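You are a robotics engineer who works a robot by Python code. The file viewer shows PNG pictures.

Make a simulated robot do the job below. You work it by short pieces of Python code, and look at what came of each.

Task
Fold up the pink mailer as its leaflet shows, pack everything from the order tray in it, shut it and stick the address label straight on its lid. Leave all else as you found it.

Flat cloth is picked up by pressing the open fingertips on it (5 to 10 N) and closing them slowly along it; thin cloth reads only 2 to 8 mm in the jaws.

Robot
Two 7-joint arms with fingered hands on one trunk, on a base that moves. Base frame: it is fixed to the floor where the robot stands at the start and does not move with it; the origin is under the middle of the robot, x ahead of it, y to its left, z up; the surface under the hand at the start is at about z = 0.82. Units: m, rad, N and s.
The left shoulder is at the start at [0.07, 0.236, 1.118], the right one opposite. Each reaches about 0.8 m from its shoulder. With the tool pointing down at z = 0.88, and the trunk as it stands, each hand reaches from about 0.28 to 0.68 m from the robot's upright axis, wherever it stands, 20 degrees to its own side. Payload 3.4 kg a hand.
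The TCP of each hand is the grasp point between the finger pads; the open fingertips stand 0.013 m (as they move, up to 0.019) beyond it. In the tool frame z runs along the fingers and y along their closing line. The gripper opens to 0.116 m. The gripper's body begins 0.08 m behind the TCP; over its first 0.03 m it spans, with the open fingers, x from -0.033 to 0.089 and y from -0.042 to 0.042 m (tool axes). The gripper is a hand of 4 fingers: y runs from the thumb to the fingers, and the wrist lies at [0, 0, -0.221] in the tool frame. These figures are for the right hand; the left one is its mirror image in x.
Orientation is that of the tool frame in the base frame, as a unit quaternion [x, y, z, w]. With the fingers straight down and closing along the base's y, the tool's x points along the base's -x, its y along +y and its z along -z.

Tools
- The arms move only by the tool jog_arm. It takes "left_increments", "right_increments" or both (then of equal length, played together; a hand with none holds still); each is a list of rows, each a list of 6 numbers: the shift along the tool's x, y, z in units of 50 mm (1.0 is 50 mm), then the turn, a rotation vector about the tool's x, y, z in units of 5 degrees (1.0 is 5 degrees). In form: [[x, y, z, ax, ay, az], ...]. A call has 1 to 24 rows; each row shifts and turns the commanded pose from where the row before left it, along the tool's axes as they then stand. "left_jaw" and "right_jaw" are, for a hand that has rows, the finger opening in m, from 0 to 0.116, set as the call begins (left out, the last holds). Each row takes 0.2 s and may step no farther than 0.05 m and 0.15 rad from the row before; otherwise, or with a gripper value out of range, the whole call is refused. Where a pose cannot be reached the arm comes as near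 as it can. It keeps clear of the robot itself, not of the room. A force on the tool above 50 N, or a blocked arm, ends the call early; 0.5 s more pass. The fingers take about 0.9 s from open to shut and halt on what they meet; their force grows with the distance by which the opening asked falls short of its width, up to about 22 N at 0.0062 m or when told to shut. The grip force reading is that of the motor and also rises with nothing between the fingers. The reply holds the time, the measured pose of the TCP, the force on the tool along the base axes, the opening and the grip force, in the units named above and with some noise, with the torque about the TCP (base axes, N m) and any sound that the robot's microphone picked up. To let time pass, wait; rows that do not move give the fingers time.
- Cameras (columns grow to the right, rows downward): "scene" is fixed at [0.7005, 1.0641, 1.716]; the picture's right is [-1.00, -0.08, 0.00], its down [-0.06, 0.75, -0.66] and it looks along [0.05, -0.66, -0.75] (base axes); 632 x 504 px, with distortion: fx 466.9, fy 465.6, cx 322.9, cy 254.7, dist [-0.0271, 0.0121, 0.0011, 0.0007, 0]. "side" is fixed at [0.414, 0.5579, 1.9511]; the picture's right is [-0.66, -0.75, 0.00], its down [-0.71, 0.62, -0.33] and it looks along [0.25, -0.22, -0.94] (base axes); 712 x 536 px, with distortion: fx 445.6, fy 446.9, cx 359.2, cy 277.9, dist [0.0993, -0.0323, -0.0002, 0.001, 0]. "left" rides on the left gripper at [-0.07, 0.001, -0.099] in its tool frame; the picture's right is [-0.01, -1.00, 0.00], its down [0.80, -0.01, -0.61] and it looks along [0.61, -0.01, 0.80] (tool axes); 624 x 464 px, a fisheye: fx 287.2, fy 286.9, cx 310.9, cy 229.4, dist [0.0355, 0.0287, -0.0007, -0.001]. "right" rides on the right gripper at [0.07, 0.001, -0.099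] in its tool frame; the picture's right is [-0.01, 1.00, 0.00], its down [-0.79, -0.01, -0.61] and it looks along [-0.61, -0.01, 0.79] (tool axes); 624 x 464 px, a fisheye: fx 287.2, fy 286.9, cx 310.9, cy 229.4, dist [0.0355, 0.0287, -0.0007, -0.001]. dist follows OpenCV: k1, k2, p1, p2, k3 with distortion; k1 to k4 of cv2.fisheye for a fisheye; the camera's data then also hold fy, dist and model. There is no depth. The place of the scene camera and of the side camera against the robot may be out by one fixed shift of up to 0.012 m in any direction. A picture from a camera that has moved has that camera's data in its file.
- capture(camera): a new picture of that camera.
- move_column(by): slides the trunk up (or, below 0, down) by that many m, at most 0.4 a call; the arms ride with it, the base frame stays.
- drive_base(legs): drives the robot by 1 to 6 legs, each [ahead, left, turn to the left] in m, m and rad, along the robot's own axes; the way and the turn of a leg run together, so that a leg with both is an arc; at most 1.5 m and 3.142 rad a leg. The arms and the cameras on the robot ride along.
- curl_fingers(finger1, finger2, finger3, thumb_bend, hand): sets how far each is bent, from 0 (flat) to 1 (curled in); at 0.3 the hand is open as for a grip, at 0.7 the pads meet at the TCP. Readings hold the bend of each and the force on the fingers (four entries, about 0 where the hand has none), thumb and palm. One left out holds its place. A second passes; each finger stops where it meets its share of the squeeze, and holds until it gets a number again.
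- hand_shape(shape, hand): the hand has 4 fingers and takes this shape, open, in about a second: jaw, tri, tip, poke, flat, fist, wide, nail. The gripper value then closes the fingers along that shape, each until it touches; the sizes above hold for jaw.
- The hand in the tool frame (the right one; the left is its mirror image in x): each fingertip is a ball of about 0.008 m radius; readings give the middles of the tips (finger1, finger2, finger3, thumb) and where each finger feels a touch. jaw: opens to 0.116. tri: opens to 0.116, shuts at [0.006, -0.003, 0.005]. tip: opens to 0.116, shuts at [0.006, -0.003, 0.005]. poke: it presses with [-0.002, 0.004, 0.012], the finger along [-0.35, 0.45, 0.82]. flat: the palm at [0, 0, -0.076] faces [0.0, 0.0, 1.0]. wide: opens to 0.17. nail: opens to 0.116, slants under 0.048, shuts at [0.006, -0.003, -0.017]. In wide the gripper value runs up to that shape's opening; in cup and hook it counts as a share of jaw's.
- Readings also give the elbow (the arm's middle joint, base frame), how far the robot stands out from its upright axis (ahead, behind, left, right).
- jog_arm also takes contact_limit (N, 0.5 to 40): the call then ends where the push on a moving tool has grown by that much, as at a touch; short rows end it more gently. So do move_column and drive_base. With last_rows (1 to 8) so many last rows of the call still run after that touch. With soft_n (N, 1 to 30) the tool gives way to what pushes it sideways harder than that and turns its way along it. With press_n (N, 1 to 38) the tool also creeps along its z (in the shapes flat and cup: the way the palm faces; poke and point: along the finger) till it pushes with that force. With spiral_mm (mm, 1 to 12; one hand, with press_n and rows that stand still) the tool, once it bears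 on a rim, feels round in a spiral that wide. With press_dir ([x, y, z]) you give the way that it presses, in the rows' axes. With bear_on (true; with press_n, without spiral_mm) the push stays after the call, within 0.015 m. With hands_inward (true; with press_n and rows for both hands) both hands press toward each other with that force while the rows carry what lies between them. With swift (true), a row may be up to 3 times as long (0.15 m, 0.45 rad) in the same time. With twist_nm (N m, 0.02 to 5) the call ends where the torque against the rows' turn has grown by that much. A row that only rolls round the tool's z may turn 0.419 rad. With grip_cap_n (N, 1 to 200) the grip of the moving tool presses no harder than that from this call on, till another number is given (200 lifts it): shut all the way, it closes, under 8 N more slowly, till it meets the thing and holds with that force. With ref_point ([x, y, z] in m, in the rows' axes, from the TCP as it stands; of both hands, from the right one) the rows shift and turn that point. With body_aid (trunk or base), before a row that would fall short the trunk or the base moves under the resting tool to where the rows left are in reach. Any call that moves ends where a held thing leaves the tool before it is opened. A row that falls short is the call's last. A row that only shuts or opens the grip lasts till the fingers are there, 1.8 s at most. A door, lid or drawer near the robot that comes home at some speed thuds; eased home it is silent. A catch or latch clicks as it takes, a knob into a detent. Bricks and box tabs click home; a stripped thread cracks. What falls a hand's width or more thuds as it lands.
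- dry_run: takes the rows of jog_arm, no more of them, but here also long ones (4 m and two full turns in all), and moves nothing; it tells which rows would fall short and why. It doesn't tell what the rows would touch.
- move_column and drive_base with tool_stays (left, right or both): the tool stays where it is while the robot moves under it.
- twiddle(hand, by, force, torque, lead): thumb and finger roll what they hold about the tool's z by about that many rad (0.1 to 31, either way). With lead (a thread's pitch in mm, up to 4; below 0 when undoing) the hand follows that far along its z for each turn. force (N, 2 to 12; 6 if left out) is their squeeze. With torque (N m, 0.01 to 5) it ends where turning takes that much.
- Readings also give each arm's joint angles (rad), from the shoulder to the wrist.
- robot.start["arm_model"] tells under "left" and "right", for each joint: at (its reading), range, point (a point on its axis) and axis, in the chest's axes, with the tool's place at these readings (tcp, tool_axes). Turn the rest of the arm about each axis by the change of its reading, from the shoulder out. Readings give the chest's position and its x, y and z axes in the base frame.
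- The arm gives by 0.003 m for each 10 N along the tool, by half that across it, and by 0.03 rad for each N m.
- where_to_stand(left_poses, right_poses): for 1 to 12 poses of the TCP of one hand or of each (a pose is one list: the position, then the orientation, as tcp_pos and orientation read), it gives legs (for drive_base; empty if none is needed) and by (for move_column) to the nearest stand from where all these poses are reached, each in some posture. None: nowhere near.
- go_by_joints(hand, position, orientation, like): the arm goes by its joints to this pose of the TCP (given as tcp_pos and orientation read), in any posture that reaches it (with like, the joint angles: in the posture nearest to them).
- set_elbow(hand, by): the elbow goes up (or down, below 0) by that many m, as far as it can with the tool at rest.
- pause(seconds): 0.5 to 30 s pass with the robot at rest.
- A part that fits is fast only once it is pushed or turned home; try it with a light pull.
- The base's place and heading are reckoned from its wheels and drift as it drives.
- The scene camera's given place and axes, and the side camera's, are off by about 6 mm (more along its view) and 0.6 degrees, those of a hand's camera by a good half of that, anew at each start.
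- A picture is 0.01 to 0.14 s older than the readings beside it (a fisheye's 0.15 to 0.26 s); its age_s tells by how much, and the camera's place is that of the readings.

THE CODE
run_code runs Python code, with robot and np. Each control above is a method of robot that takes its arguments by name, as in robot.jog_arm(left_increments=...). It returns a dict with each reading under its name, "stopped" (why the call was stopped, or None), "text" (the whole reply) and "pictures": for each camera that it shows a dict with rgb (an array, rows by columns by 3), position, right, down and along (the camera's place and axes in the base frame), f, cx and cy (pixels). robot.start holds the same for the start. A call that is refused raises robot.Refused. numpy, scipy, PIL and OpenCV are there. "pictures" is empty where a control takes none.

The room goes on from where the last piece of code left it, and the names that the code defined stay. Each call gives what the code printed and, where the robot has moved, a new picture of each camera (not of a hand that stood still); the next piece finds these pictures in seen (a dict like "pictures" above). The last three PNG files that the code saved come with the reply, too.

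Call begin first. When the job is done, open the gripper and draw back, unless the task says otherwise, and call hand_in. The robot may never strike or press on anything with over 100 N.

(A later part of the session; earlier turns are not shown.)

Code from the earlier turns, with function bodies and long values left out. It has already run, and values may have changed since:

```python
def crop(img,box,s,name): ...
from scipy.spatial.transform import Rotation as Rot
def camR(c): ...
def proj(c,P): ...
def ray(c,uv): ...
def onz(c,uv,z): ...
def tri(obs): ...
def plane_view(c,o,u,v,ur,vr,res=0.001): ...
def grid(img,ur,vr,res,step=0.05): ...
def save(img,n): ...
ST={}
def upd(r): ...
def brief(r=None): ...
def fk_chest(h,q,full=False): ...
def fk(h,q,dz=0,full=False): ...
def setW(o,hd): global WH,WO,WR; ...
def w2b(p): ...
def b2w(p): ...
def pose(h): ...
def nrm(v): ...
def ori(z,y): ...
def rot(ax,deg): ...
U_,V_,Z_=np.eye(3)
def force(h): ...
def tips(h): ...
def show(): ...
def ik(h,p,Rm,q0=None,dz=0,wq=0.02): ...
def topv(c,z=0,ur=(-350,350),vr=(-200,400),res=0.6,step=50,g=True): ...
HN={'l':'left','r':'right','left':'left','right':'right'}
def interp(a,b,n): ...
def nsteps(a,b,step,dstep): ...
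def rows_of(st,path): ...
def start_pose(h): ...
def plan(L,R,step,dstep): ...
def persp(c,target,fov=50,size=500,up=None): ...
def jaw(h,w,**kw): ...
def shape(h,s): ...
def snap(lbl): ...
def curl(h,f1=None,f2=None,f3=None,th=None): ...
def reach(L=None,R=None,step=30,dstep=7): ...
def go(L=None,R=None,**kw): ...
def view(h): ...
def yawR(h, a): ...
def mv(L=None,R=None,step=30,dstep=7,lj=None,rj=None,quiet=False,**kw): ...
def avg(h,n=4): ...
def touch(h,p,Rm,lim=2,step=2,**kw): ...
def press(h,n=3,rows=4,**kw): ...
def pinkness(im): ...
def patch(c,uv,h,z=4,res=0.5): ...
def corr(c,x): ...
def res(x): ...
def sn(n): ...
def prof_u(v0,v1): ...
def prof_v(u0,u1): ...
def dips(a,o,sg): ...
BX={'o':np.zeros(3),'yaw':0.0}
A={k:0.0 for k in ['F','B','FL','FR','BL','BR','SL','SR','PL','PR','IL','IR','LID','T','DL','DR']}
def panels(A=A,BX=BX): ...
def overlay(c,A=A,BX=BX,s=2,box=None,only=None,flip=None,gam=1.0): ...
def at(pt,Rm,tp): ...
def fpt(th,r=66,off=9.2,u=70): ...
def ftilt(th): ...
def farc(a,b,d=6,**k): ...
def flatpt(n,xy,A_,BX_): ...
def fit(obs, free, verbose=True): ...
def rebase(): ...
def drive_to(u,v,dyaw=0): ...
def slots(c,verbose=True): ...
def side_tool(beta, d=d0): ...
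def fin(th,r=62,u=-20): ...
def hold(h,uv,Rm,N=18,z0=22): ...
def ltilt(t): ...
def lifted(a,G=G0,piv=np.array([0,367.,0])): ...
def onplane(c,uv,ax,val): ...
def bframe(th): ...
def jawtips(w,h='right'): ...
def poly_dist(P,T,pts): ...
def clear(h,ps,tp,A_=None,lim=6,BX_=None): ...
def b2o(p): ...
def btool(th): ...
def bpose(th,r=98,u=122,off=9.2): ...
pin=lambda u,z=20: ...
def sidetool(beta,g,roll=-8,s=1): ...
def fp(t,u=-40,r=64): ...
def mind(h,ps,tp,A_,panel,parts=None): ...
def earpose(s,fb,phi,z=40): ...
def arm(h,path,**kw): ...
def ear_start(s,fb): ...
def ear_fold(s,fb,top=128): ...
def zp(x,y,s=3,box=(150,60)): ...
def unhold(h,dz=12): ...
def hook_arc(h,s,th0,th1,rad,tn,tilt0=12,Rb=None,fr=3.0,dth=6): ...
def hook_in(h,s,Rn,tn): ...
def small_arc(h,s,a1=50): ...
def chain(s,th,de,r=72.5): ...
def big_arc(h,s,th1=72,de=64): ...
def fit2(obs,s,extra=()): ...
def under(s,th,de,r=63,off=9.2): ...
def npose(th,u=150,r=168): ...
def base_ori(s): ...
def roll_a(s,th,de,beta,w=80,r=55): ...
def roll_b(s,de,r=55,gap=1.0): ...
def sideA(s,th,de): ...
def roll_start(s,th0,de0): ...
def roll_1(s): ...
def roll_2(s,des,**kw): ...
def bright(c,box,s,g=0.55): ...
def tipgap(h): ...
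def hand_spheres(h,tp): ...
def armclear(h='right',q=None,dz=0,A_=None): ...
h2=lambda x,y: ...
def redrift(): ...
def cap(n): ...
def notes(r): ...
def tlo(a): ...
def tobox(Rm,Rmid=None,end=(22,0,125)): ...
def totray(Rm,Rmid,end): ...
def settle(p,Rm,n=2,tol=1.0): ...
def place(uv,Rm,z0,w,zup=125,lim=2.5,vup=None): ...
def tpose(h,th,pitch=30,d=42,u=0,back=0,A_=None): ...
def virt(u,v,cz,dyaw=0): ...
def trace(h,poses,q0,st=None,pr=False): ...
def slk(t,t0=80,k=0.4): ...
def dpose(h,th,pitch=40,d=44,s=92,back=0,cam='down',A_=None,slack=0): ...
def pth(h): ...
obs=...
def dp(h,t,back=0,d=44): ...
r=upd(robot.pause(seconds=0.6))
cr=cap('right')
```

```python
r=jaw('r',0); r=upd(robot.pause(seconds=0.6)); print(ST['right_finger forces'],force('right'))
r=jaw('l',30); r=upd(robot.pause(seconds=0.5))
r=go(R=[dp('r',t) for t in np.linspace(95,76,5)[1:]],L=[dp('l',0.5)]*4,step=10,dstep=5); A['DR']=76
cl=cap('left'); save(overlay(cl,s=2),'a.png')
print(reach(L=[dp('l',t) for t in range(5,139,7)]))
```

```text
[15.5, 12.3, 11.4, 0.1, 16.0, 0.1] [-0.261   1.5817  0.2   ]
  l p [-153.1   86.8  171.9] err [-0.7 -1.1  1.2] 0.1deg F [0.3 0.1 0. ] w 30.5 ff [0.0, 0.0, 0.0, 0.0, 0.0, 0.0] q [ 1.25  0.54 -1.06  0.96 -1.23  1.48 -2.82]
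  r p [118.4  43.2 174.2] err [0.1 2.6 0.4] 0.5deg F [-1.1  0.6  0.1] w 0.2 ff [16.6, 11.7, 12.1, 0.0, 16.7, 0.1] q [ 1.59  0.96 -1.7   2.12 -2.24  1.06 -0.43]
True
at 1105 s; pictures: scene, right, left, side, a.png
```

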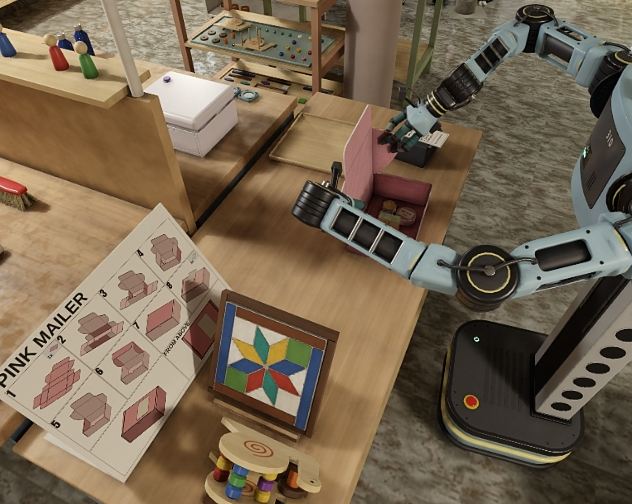

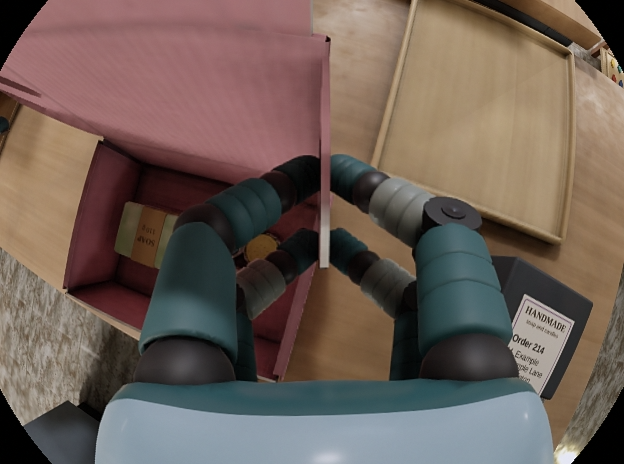

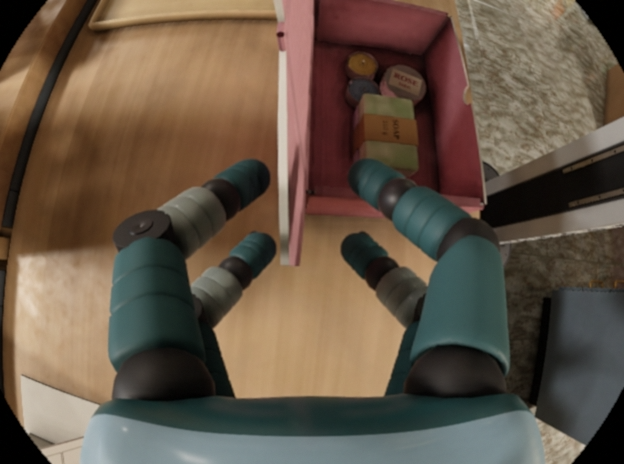

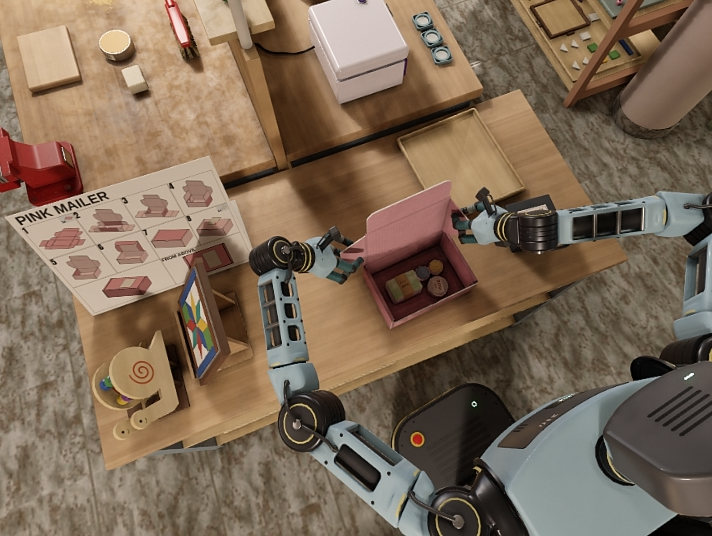

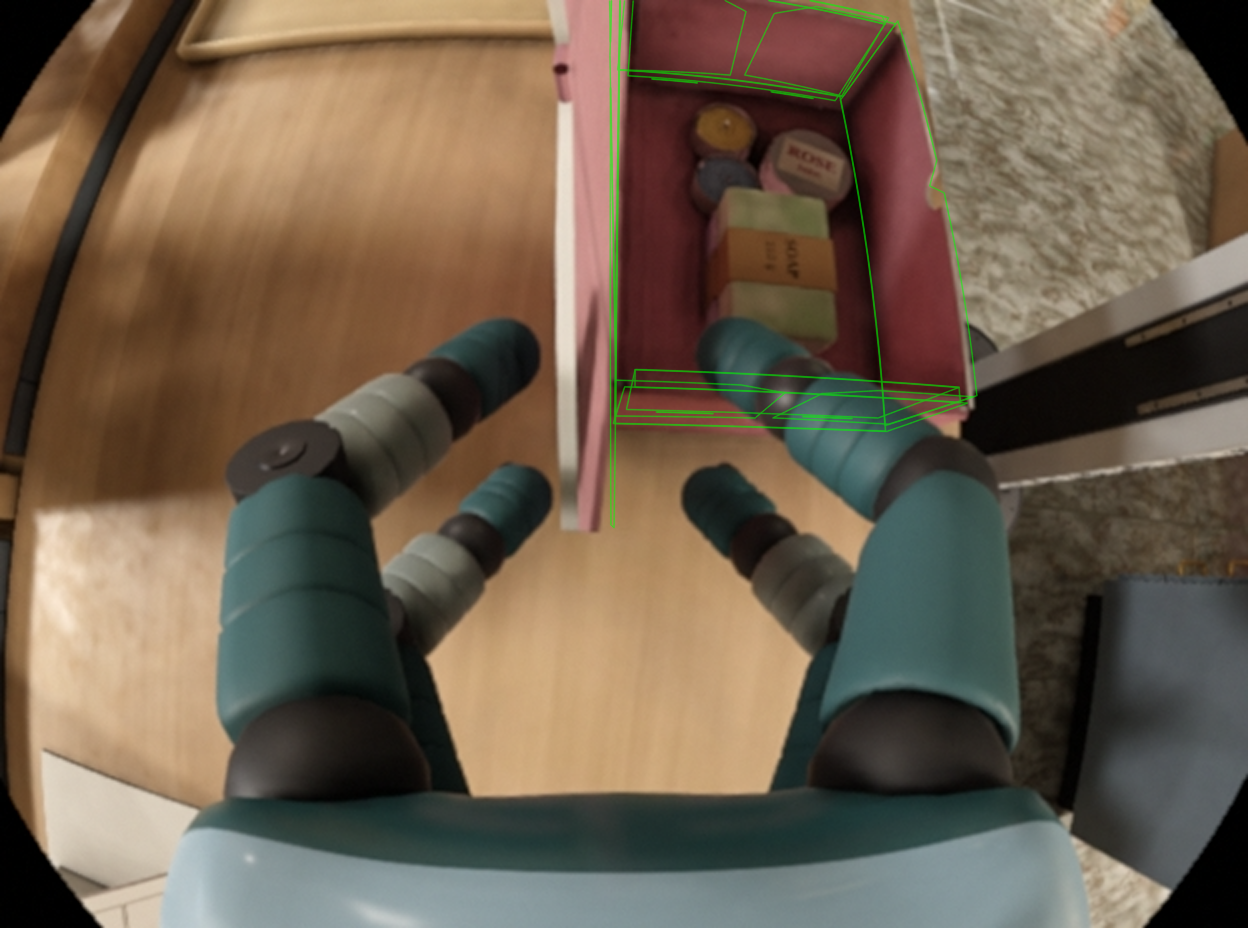

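```python
cr=cap('right')
obs=[(cl,'LID',(-106.5,298),h2(561,69)),(cl,'DL',(-172,270),h2(571,528)),(cl,'DL',(-172,217),h2(597,530)),(cl,'F',(-114.7,-152.5),h2(971,404)),(cl,'F',(114.7,-152.5),h2(896,27)),
(cr,'LID',(106.5,298),np.array([328,39.])),(cr,'F',(-114.7,-152.5),np.array([66,292.])),(cr,'B',(-114.7,150.4),np.array([101,140.]))]
fit(obs,['u','v','yaw','LID','DL'])
mv(L=[dp('l',A['DL'])],step=4)
r=jaw('l',0); r=upd(robot.pause(seconds=0.6)); print(ST['left_finger forces'],force('left'))
for t0,t1 in [(0,40),(40,80),(80,115),(115,138)]:
    r=go(L=[dp('l',t) for t in np.linspace(t0,t1,8)[1:]],step=10,dstep=5); print(t1,'FR',force('right').round(1),ST['left_moment'])
    A['DL']=t1
    if r['stopped'] or np.linalg.norm(force('left'))>14: break
cl=cap('left'); save(overlay(cl,s=2),'a.png')
```

```text
{'u': -1.3, 'v': -3.1, 'yaw': -1.6, 'LID': -3.4, 'DL': 0.5} res [2.1 2.8 1.7 3.8 5.5 4.2 5.1 5.4]
  l p [-151.8   92.8  170.5] err [ 0.4 -0.   0.2] 0.4deg F [0.8 1.4 0.5] w 30.5 ff [0.1, 0.1, 0.0, 0.0, 0.0, 0.0] q [ 1.3   0.45 -1.08  0.78 -1.22  1.56 -2.87]
[16.2, 14.2, 13.2, 0.1, 17.3, 0.0] [ 1.2513 -0.5333 -0.4   ]
  l p [-142.8   62.2  172.3] err [-0.8 -0.3 -1.6] 0.1deg F [-0.7 -0.1 -1.4] w 0.0 ff [15.4, 16.0, 12.4, 0.0, 18.6, 0.0] q [ 1.16  0.88 -1.15  1.72 -1.61  1.02 -1.75]
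40 FR [ 1.   0.7 -0.6] [0.02, -0.08, -0.15]
  l p [-114.9   46.   177.4] err [-0.5  0.3  1.6] 0.4deg F [-0.2 -1.8 -3.3] w 0.0 ff [15.2, 16.0, 11.6, 0.0, 19.8, 0.1] q [ 1.23  0.75 -1.27  1.99 -2.28  1.3  -0.59]
80 FR [0.3 0.4 1.2] [0.09, -0.09, -0.09]
  l p [-84.4  47.2 176.3] err [ 2.1 -1.   0.9] 0.5deg F [-1.4 -1.4 -2.4] w 0.0 ff [17.0, 15.3, 11.7, 0.0, 18.7, 0.1] q [ 1.28  0.43 -1.34  1.84 -2.49  1.69 -0.  ]
115 FR [ 0.4 -0.9  1.1] [0.14, 0.02, 0.01]
  l p [-71.2  58.3 172.5] err [ 0.  -0.2 -1.5] 0.4deg F [-1.  -1.1 -1.9] w 0.0 ff [15.8, 15.5, 10.3, 0.0, 19.8, 0.0] q [ 1.44  0.22 -1.53  1.58 -2.38  1.77  0.36]
138 FR [ 1.3  0.7 -0.4] [0.17, 0.1, -0.08]
at 1119 s; pictures: scene, left, side, a.png
```

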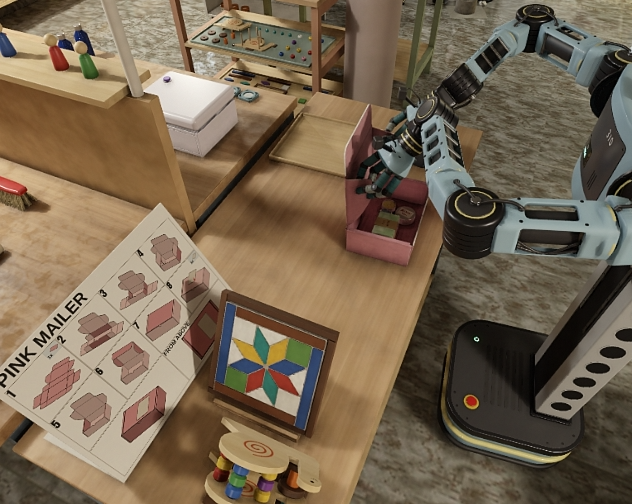

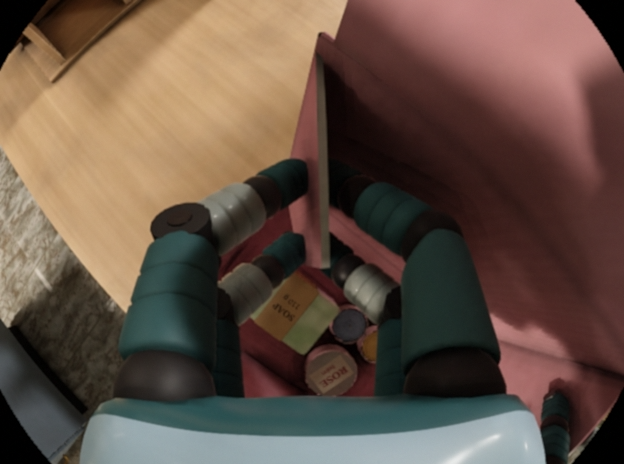

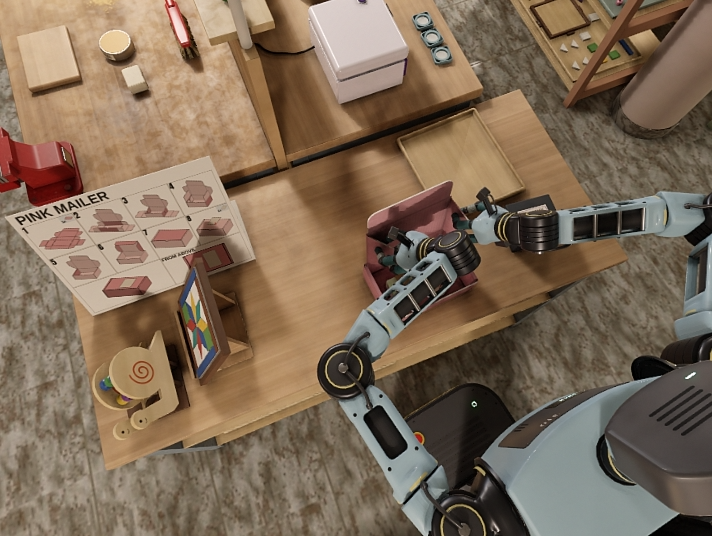

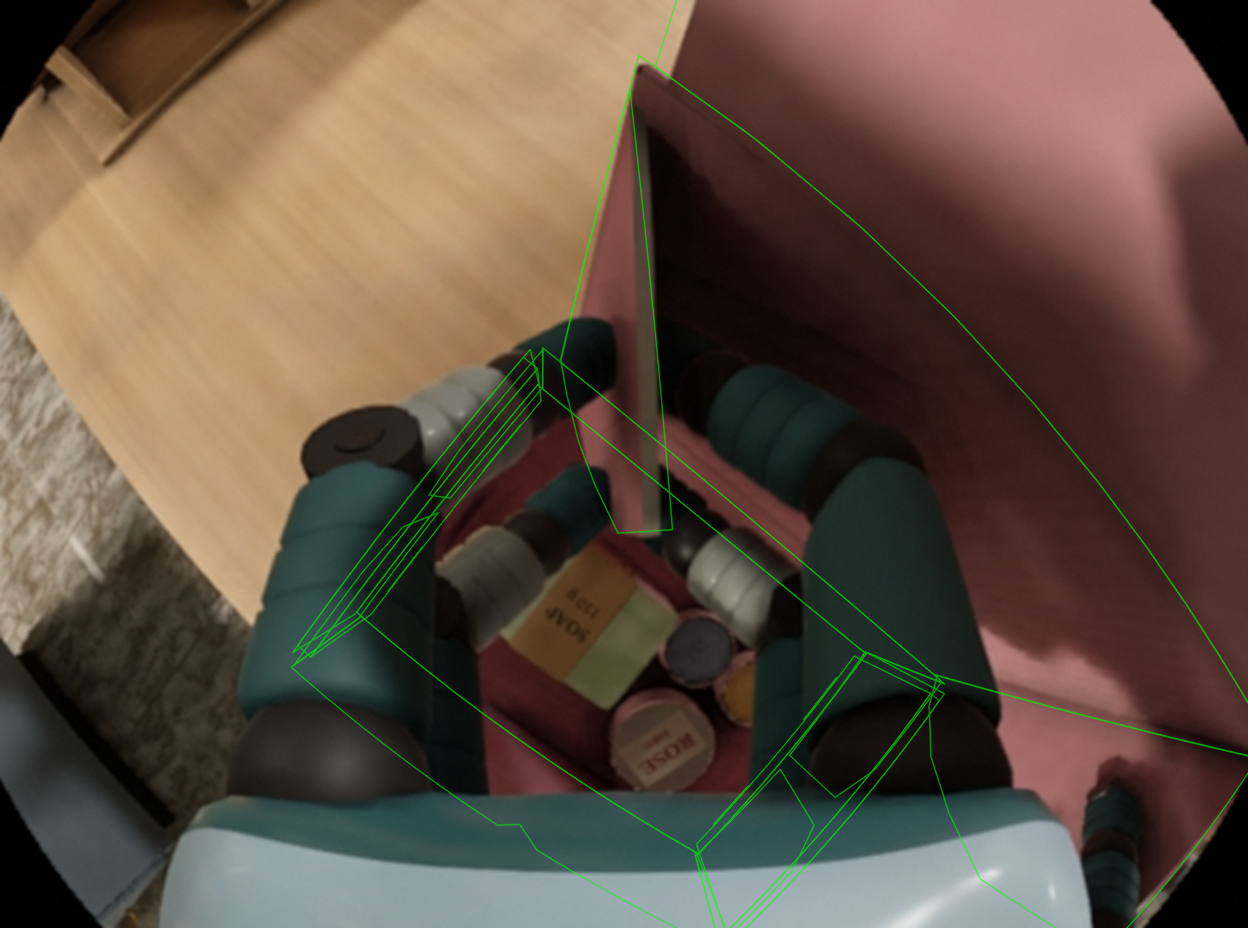

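```python
r=go(L=[dp('l',140)],step=10,dstep=1)
r=go(L=[dp('l',t) for t in np.linspace(140,95,9)[1:]],step=10,dstep=5)
r=jaw('l',34); r=upd(robot.pause(seconds=0.6)); print(notes(r),ST['left_finger forces'])
A['DL']=95
cl=cap('left'); save(overlay(cl,s=2),'a.png')
```

```text
l p [-69.5  58.5 174.2] err [ 0.6 -1.2  0.3] 0.2deg F [-1.6 -1.  -4.2] w 0.0 ff [16.2, 15.6, 10.1, 0.0, 20.5, 0.2] q [ 1.48  0.21 -1.57  1.56 -2.35  1.76  0.41]
  l p [-102.7   47.   176.6] err [-0.4  2.3  0.7] 0.4deg F [ 1.5 -0.2 -2.9] w 0.0 ff [16.0, 13.9, 11.9, 0.1, 19.6, 0.0] q [ 1.5   0.66 -1.59  1.96 -2.3   1.32 -0.18]
[] [0.1, 0.1, 0.0, 0.0, 0.1, 0.0]
at 1124 s; pictures: scene, left, side, a.png
```

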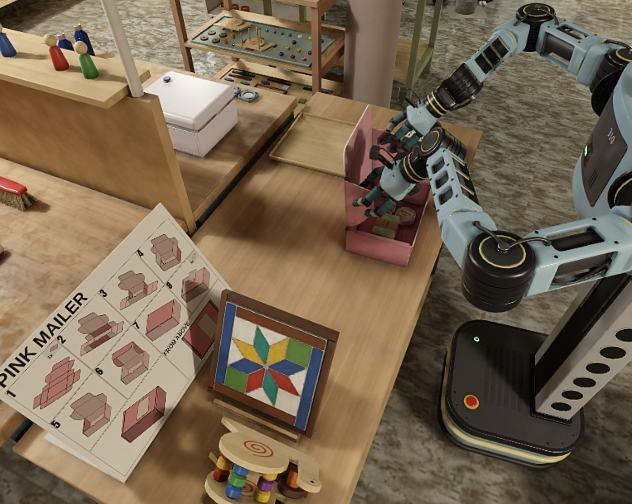

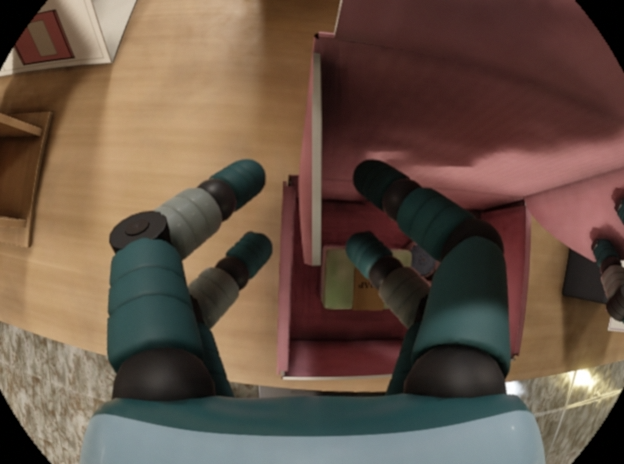

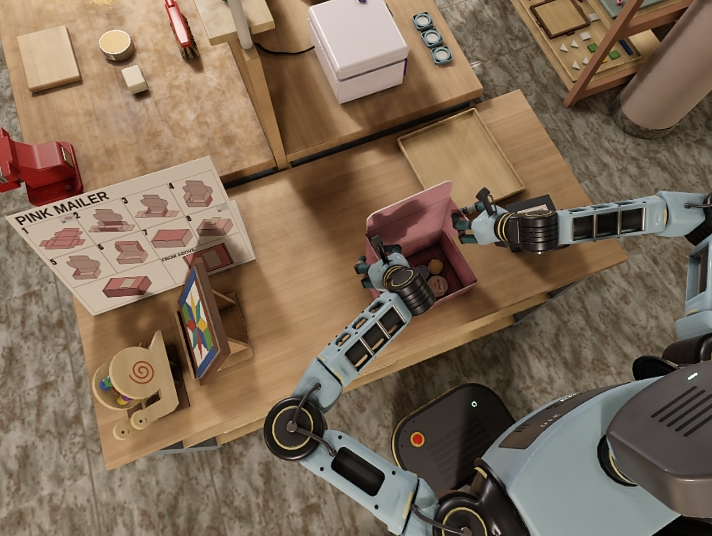

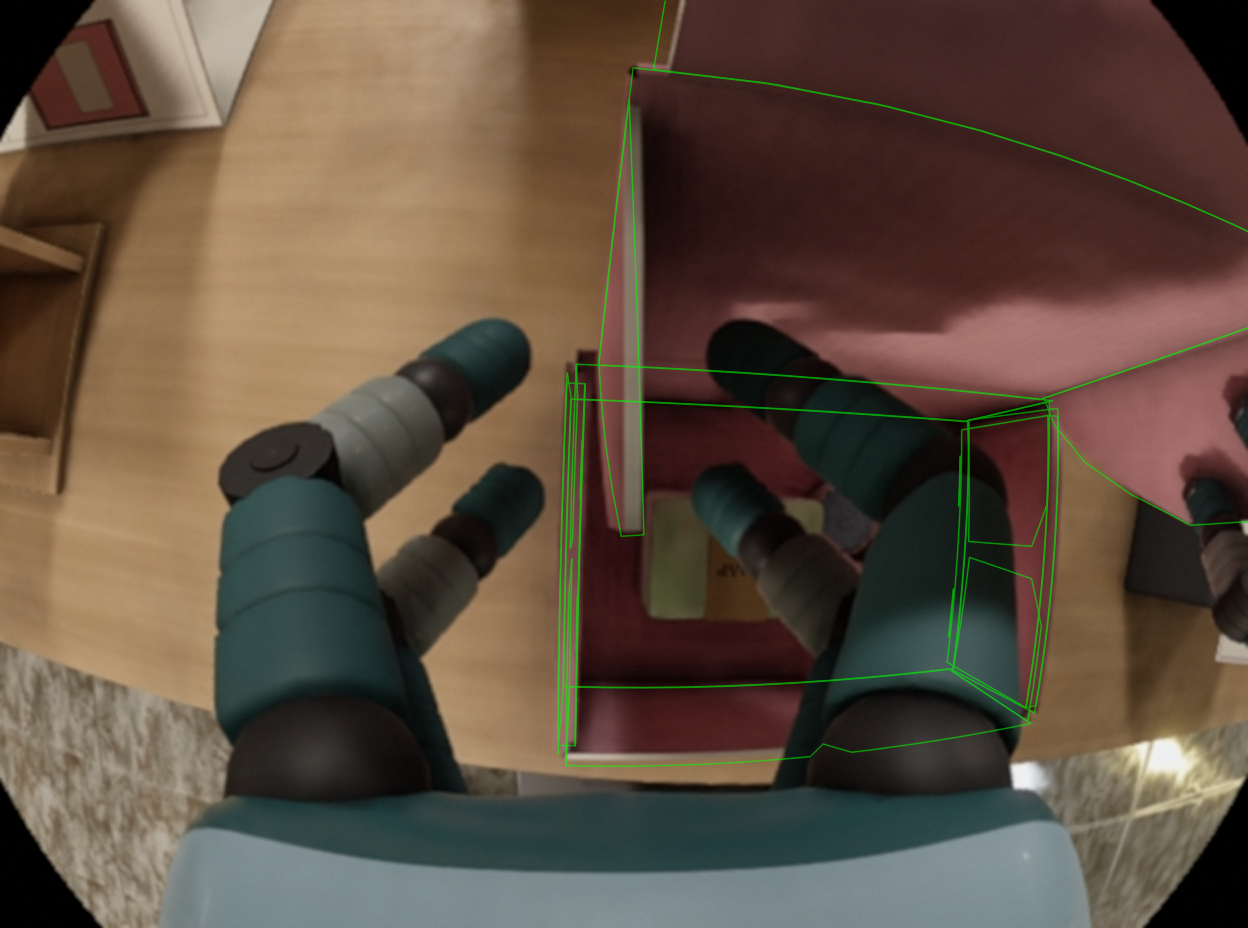

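```python
A['DL']=93.3
def tpose(h,th,pitch=35,d=42,u=-20,back=0,A_=None,ys=1):
    sg=1 if HN[h]=='right' else -1
    Rf,tf=panels({**A,**(A_ or {}),'T':th})['T_T']
    P=Rf@np.array([u,299+d,0])+tf
    z=-(Rf[:,1]*np.cos(np.radians(pitch))+sg*Rf[:,0]*np.sin(np.radians(pitch))); y=Rf[:,2]*ys
    Rm=np.c_[np.cross(y,z),y,z]
    return at(P-back*z,Rm,[0,0,5])
for ys,q0 in [(1,[1.3,0.6,-1.1,1.2,-1.3,1.8,0.5]),(-1,[1.3,0.6,-1.1,1.2,-1.3,1.8,-2.7])]:
  for pitch in [35,45]:
    print(ys,pitch)
    o=trace('left',[tpose('l',0,pitch,back=60,ys=ys)]*2+[tpose('l',t,pitch,ys=ys) for t in range(0,106,21)],q0,pr=True)
    print({t:{a:b for a,b in clear('l',tpose('l',t,pitch,ys=ys),jawtips(2,'left'),{'T':t},lim=15).items() if not a.endswith('-T')} for t in [0,60,105]})
```

```text
1 35
    [ 1.72 -0.01 -1.12  0.26 -1.34  1.73  0.37] e 1.5 1.9 elb [-222. -170.  432.] wr [-184.  125.  497.]
    [ 1.73 -0.04 -1.12  0.2  -1.34  1.74  0.35] e 1.4 1.8 elb [-215. -171.  435.] wr [-184.  125.  497.]
    [ 1.62 -0.04 -1.13  0.32 -1.35  1.66  0.4 ] e 0.1 0.1 elb [-214. -167.  405.] wr [-147.  127.  449.]
    [ 1.41  0.4  -1.11  1.28 -1.54  1.32  0.68] e 0.1 0.1 elb [-333. -181.  351.] wr [-150.   45.  444.]
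    [ 1.28  0.6  -1.12  1.72 -1.86  1.05  0.79] e 0.0 0.1 elb [-383. -210.  323.] wr [-152.  -30.  409.]
    [ 1.07  0.71 -1.11  1.99 -2.35  0.82  0.9 ] e 0.0 0.1 elb [-409. -242.  284.] wr [-154.  -88.  350.]
    [ 0.55  0.6  -0.81  2.06 -2.84  0.62  0.67] e 0.1 0.3 elb [-384. -302.  188.] wr [-155. -121.  275.]
    [ 0.21  0.38 -0.6   1.93 -2.84  0.18  0.06] e 0.0 0.1 elb [-331. -365.  130.] wr [-155. -124.  192.]
{0: {}, 60: {}, 105: {}}
1 45
    [ 1.6   0.13 -1.03  0.44 -1.26  1.69  0.41] e 0.3 0.3 elb [-263. -166.  403.] wr [-220.  129.  466.]
    [ 1.61  0.11 -1.03  0.4  -1.26  1.7   0.39] e 0.0 0.0 elb [-257. -166.  406.] wr [-220.  131.  466.]
    [ 1.5   0.12 -1.05  0.58 -1.28  1.57  0.46] e 0.0 0.1 elb [-259. -165.  374.] wr [-178.  125.  424.]
    [ 1.31  0.44 -1.02  1.28 -1.44  1.25  0.56] e 0.1 0.1 elb [-344. -189.  329.] wr [-180.   52.  419.]
    [ 1.16  0.62 -1.02  1.68 -1.69  0.96  0.56] e 0.0 0.1 elb [-389. -220.  300.] wr [-182.  -15.  388.]
    [ 0.98  0.74 -1.01  1.91 -2.05  0.66  0.55] e 0.0 0.1 elb [-414. -254.  270.] wr [-183.  -66.  336.]
    [ 0.69  0.73 -0.92  1.98 -2.46  0.38  0.46] e 0.0 0.1 elb [-413. -291.  222.] wr [-184.  -95.  269.]
    [ 0.48  0.64 -0.85  1.86 -2.7   0.01  0.23] e 0.0 0.1 elb [-393. -320.  183.] wr [-184.  -99.  196.]
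{0: {}, 60: {}, 105: {'f1prox-DL': 3, 'palm-DL': 4}}
-1 35
    [ 1.72 -0.01 -1.12  0.26 -1.34  1.73 -2.77] e 1.5 1.9 elb [-222. -170.  432.] wr [-184.  125.  497.]
    [ 1.73 -0.04 -1.12  0.2  -1.34  1.74 -2.79] e 1.4 1.8 elb [-215. -171.  435.] wr [-184.  125.  497.]
    [ 1.62 -0.04 -1.13  0.32 -1.35  1.66 -2.74] e 0.1 0.1 elb [-214. -167.  405.] wr [-148.  127.  449.]
    [ 1.41  0.4  -1.11  1.28 -1.54  1.32 -2.46] e 0.1 0.1 elb [-333. -181.  351.] wr [-150.   45.  444.]
    [ 1.28  0.6  -1.12  1.72 -1.86  1.05 -2.35] e 0.0 0.1 elb [-383. -210.  323.] wr [-152.  -30.  409.]
    [ 1.07  0.71 -1.11  1.99 -2.35  0.82 -2.24] e 0.0 0.1 elb [-409. -242.  284.] wr [-154.  -88.  350.]
    [ 0.56  0.6  -0.81  2.06 -2.84  0.62 -2.47] e 0.1 0.3 elb [-385. -302.  189.] wr [-155. -120.  275.]
    [ 0.26  0.45 -0.65  1.92 -2.84  0.16 -2.98] e 0.8 2.5 elb [-348. -354.  141.] wr [-162. -119.  195.]
{0: {}, 60: {}, 105: {}}
-1 45
    [ 1.6   0.13 -1.03  0.44 -1.26  1.68 -2.74] e 0.3 0.3 elb [-263. -166.  403.] wr [-221.  129.  465.]
    [ 1.61  0.11 -1.03  0.4  -1.26  1.7  -2.76] e 0.0 0.0 elb [-257. -166.  406.] wr [-220.  131.  466.]
    [ 1.5   0.12 -1.05  0.58 -1.28  1.57 -2.68] e 0.0 0.1 elb [-259. -165.  374.] wr [-178.  125.  423.]
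    [ 1.31  0.44 -1.02  1.28 -1.44  1.25 -2.58] e 0.1 0.1 elb [-344. -189.  329.] wr [-180.   52.  419.]
    [ 1.17  0.62 -1.02  1.68 -1.69  0.96 -2.58] e 0.0 0.1 elb [-389. -220.  301.] wr [-182.  -15.  388.]
    [ 0.98  0.74 -1.02  1.91 -2.05  0.66 -2.59] e 0.0 0.1 elb [-414. -254.  270.] wr [-183.  -66.  336.]
    [ 0.69  0.73 -0.92  1.98 -2.46  0.38 -2.68] e 0.0 0.1 elb [-413. -291.  222.] wr [-184.  -95.  269.]
    [ 0.48  0.64 -0.85  1.86 -2.7   0.01 -2.91] e 0.0 0.1 elb [-393. -320.  183.] wr [-184.  -98.  196.]
{0: {}, 60: {}, 105: {'f3prox-DL': 3, 'palm-DL': 4}}
at 1124 s; pictures: none, as the robot has not moved
```

```python
go(L=[dp('l',95,back=75)],step=12)
L0=A['LID']
path=[dpose('r',t,45,d=44,cam='up',slack=slk(t,70,0.2)) for t in np.linspace(76,92,4)[1:]]
# keep the right hand's present offset from the model
p0,R0_=start_pose('right'); pm,Rm_=dp('r',76); print('offset',(p0-pm).round(1),np.degrees(Rot.from_matrix(R0_@Rm_.T).as_rotvec()).round(1))
def lidframe(A_): return panels({**A,**A_})['T_DR']
def carry(ps,A0,A1,name='DR'):
    Ra,ta=panels({**A,**A0})['T_'+name]; Rb,tb=panels({**A,**A1})['T_'+name]
    M=Rb@Ra.T; return (M@(ps[0]-ta)+tb,M@ps[1])
ps0=start_pose('right')
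path=[carry(ps0,{'DR':76},{'DR':t}) for t in (82,88,92)]+[carry(ps0,{'DR':76},{'DR':92,'LID':l}) for l in np.linspace(L0,5,4)[1:]]
r=go(R=path,step=8,dstep=4); A['DR']=92; A['LID']=5
tp_=lambda t,back=0: tpose('l',t,40,u=-10,back=back)
go(L=[([-125,-20,300],rot(U_,15)@rot(V_,-20)@yawR('left',-60)),tp_(0,back=75)],lj=44,step=25,dstep=7)
cl=cap('left'); save(overlay(cl,s=2),'a.png')
cd=cap('side'); cs=cap('scene')
save(np.hstack([overlay(cd,s=4,box=(330,160,500,340)),overlay(cs,s=4,box=(300,95,450,275))]),'b.png')
```

```text
l p [-104.    -2.7  234.8] err [ 1.5 -1.1  0.1] 0.4deg F [ 0.7 -0.3  0.3] w 34.5 ff [0.0, 0.0, 0.0, 0.0, 0.0, 0.1] q [ 1.59  0.71 -1.5   2.15 -2.17  1.49 -0.13]
offset [ 1.4  3.7 -1.5] [2.9 0.2 1.4]
  r p [105.8  29.  168.3] err [-0.6  1.1 -0.3] 0.5deg F [ 1.4  0.9 -0.2] w 0.2 ff [18.5, 9.9, 10.2, 0.1, 17.6, 0.1] q [ 1.53  0.79 -1.75  2.19 -2.59  1.39  0.05]
  l p [-61.   74.4 327.3] err [-0.3  1.8  0.1] 0.1deg F [-0.4  0.1  0.6] w 43.8 ff [0.0, 0.0, 0.0, 0.1, 0.1, 0.0] q [ 1.58  0.42 -1.15  1.08 -1.21  1.51  0.65]
at 1132 s; pictures: scene, right, left, side, a.png, b.png
```

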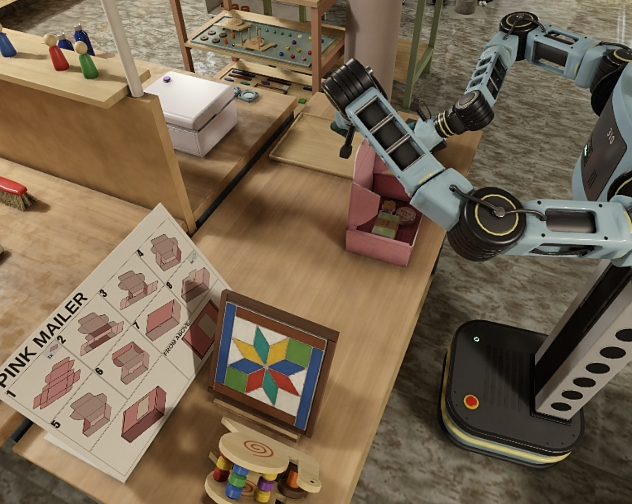

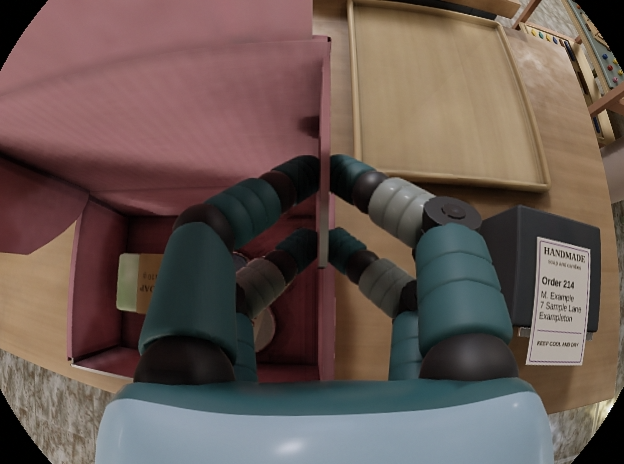

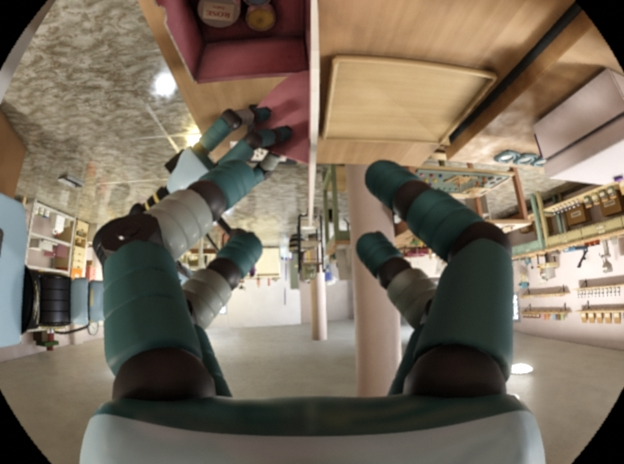

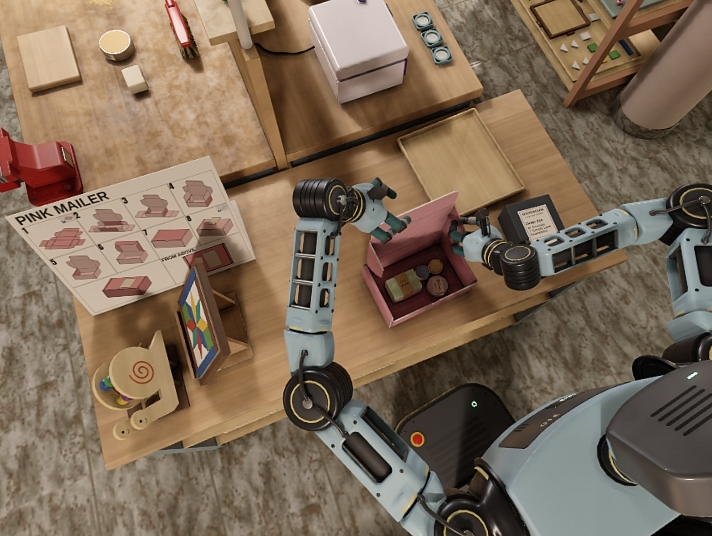

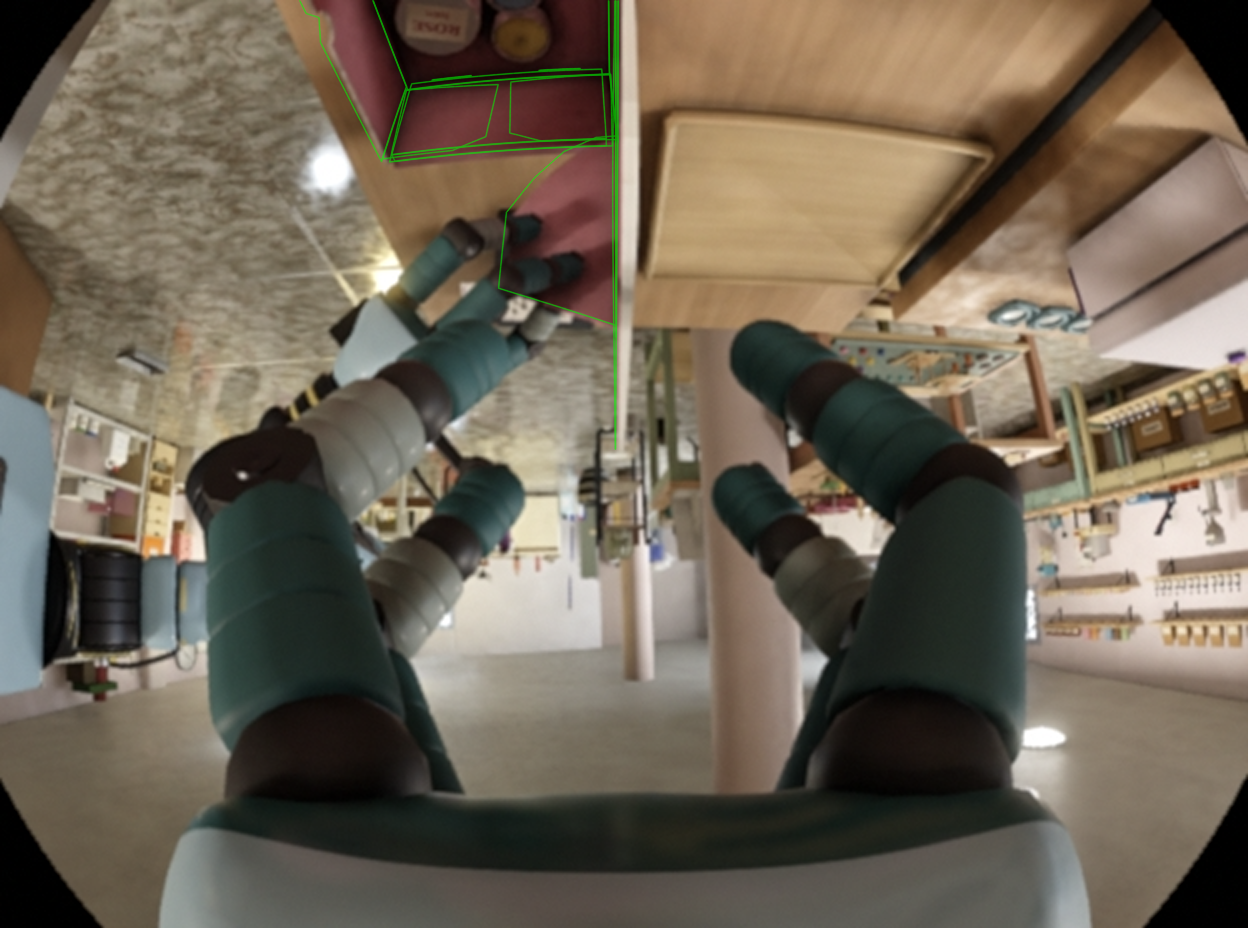

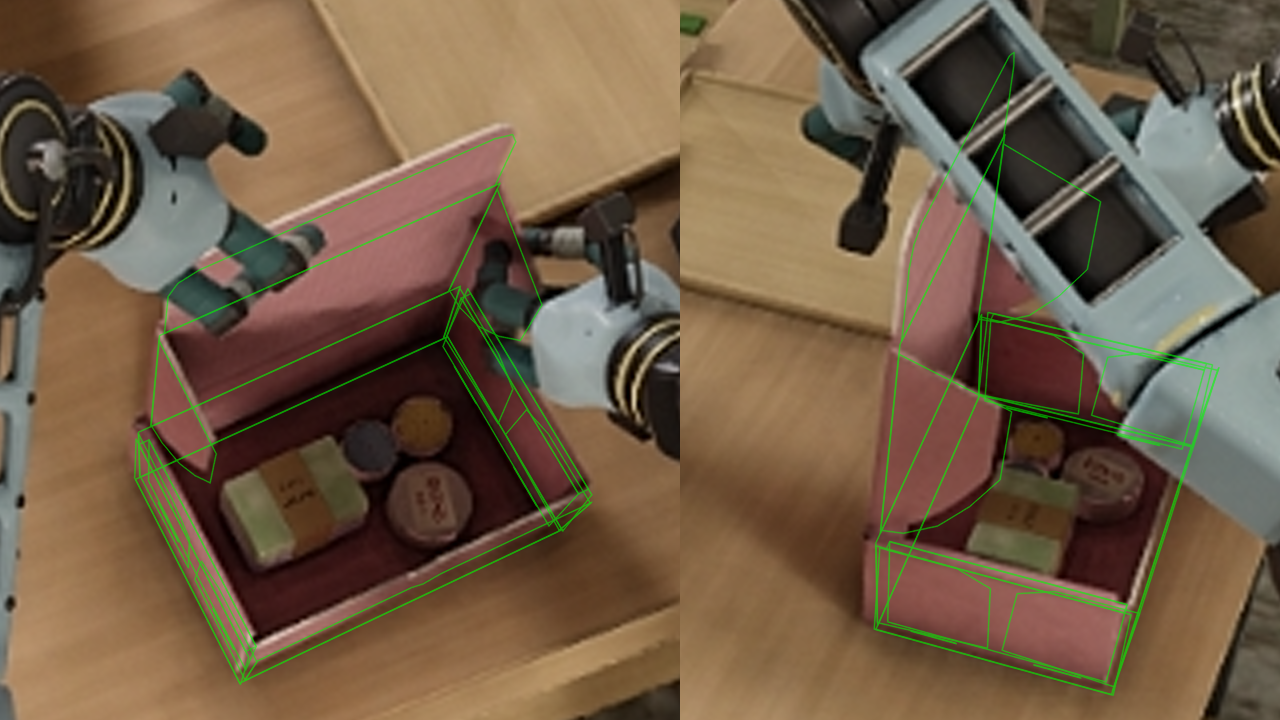

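```python
tpr=np.array(ST['right_fingertips'])*1000
print('now',{t:clear('r',pose('right'),tpr,{'T':t},lim=10).get('f3prox-T') for t in [45,75,105]},[ (t,round(mind('r',pose('right'),tpr,{'T':t},'T'))) for t in [30,45,60,75,90,105]])
for pitch,s_,th in [(15,84,92),(22,80,92),(15,84,75),(25,78,85)]:
    ps=dpose('r',th,pitch,d=40,s=s_,cam='up')
    print(pitch,s_,th,[(t,round(mind('r',ps,tpr,{'T':t},'T'))) for t in [45,60,75,90,105,110]],{a:b for a,b in clear('r',ps,tpr,{'DR':th},lim=15).items() if not a.endswith('-DR')})
    trace('right',[ps],ST['right_joint angles'],pr=True); print(reach(R=[ps]))
```

```text
now {45: None, 75: None, 105: None} [(30, 26), (45, 21), (60, 24), (75, 9), (90, -5), (105, -9)]
15 84 92 [(45, 51), (60, 50), (75, 43), (90, 26), (105, 9), (110, 5)] {}
    [ 1.97  0.2  -2.55  2.16 -2.84  1.58  0.98] e 0.7 1.6 elb [ 261. -165.  462.] wr [  85. -186.  215.]
True
22 80 92 [(45, 52), (60, 42), (75, 40), (90, 23), (105, 9), (110, 4)] {}
    [ 1.95  0.36 -2.46  2.19 -2.84  1.47  0.83] e 0.1 0.3 elb [ 300. -170.  456.] wr [  90. -179.  235.]
True
15 84 75 [(45, 51), (60, 51), (75, 45), (90, 28), (105, 14), (110, 10)] {}
    [ 2.08  0.37 -2.55  2.24 -2.84  1.32  0.77] e 6.5 16.0 elb [ 306. -183.  486.] wr [ 112. -174.  251.]
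DRY: right hand would fall short: row 3, 4, 5 (row 3: joint 5 at its end (1 is at the shoulder); short by 0.002 m and 0.087 rad; another posture of the arm reaches the last pose; with body_aid the robot looks for a place from which the rows are in reach)
right fingertips at the last pose, as now bent (base frame): [[0.6, 0.059, 0.999], [0.591, 0.058, 0.962], [0.591, 0.072, 0.962], [0.6, 0.072, 0.998]]
False
25 78 85 [(45, 49), (60, 41), (75, 41), (90, 24), (105, 10), (110, 5)] {}
    [ 2.07  0.37 -2.55  2.23 -2.84  1.29  0.82] e 1.0 2.7 elb [ 307. -182.  483.] wr [ 112. -172.  249.]
DRY: right hand would fall short: row 3 (row 3: joint 3, 5 at its end (1 is at the shoulder); short by 0.003 m and 0.052 rad; another posture of the arm reaches the last pose; with body_aid the robot looks for a place from which the rows are in reach)
right fingertips at the last pose, as now bent (base frame): [[0.602, 0.064, 0.992], [0.588, 0.067, 0.957], [0.59, 0.081, 0.957], [0.604, 0.077, 0.991]]
False
at 1132 s; pictures: scene, side
```

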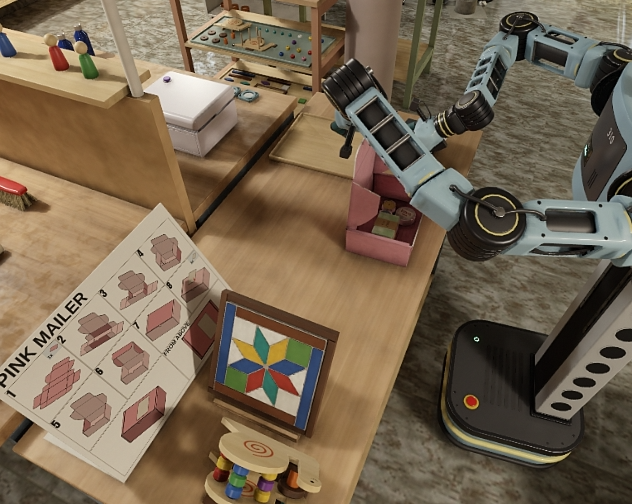

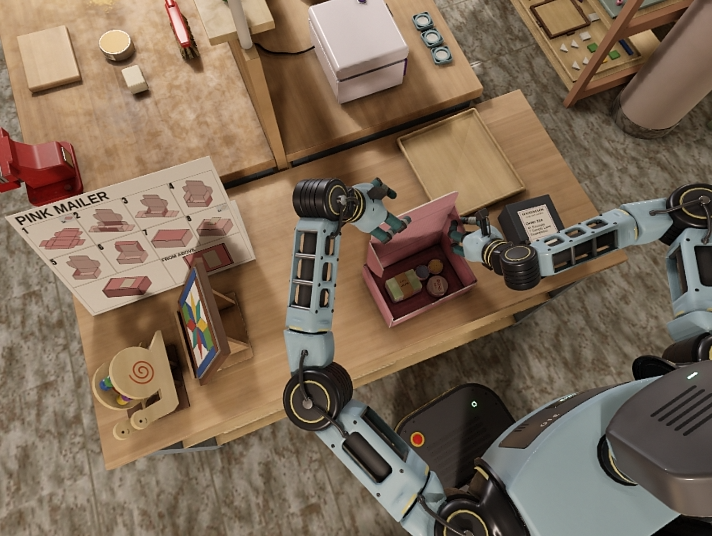

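```python
A['LID']=4.7
go(L=[tp_(0,back=40),tp_(0)],step=10,contact_limit=4)
r=jaw('l',0); r=upd(robot.pause(seconds=0.6)); print(ST['left_finger forces'],force('left'),force('right'))
r=jaw('r',30); r=upd(robot.pause(seconds=0.5))
psR=dpose('r',92,22,d=40,s=80,cam='up')
go(R=[psR],step=6,dstep=4)
cr=cap('right'); save(overlay(cr,s=2),'b.png')
cl=cap('left'); save(overlay(cl,s=2),'a.png')
```

```text
l p [-11.9  73.3 268.8] err [ 0.5 -0.4 -0.9] 0.4deg F [0.1 0.3 0.7] w 43.8 ff [0.0, 0.1, 0.0, 0.1, 0.1, 0.0] q [ 1.49  0.35 -1.2   1.11 -1.26  1.38  0.67]
[13.8, 14.9, 13.6, 0.0, 15.4, 0.1] [ 0.8771  0.2016 -0.1   ] [-1.3868 -0.2162 -0.1   ]
  r p [104.4  26.8 157.7] err [ 0.4 -1.4  1.4] 0.3deg F [-0.4  0.6 -0.2] w 30.9 ff [0.0, 0.0, 0.0, 0.0, 0.1, 0.0] q [ 1.96  0.37 -2.46  2.21 -2.86  1.48  0.83]
at 1142 s; pictures: scene, right, left, side, b.png, a.png
```

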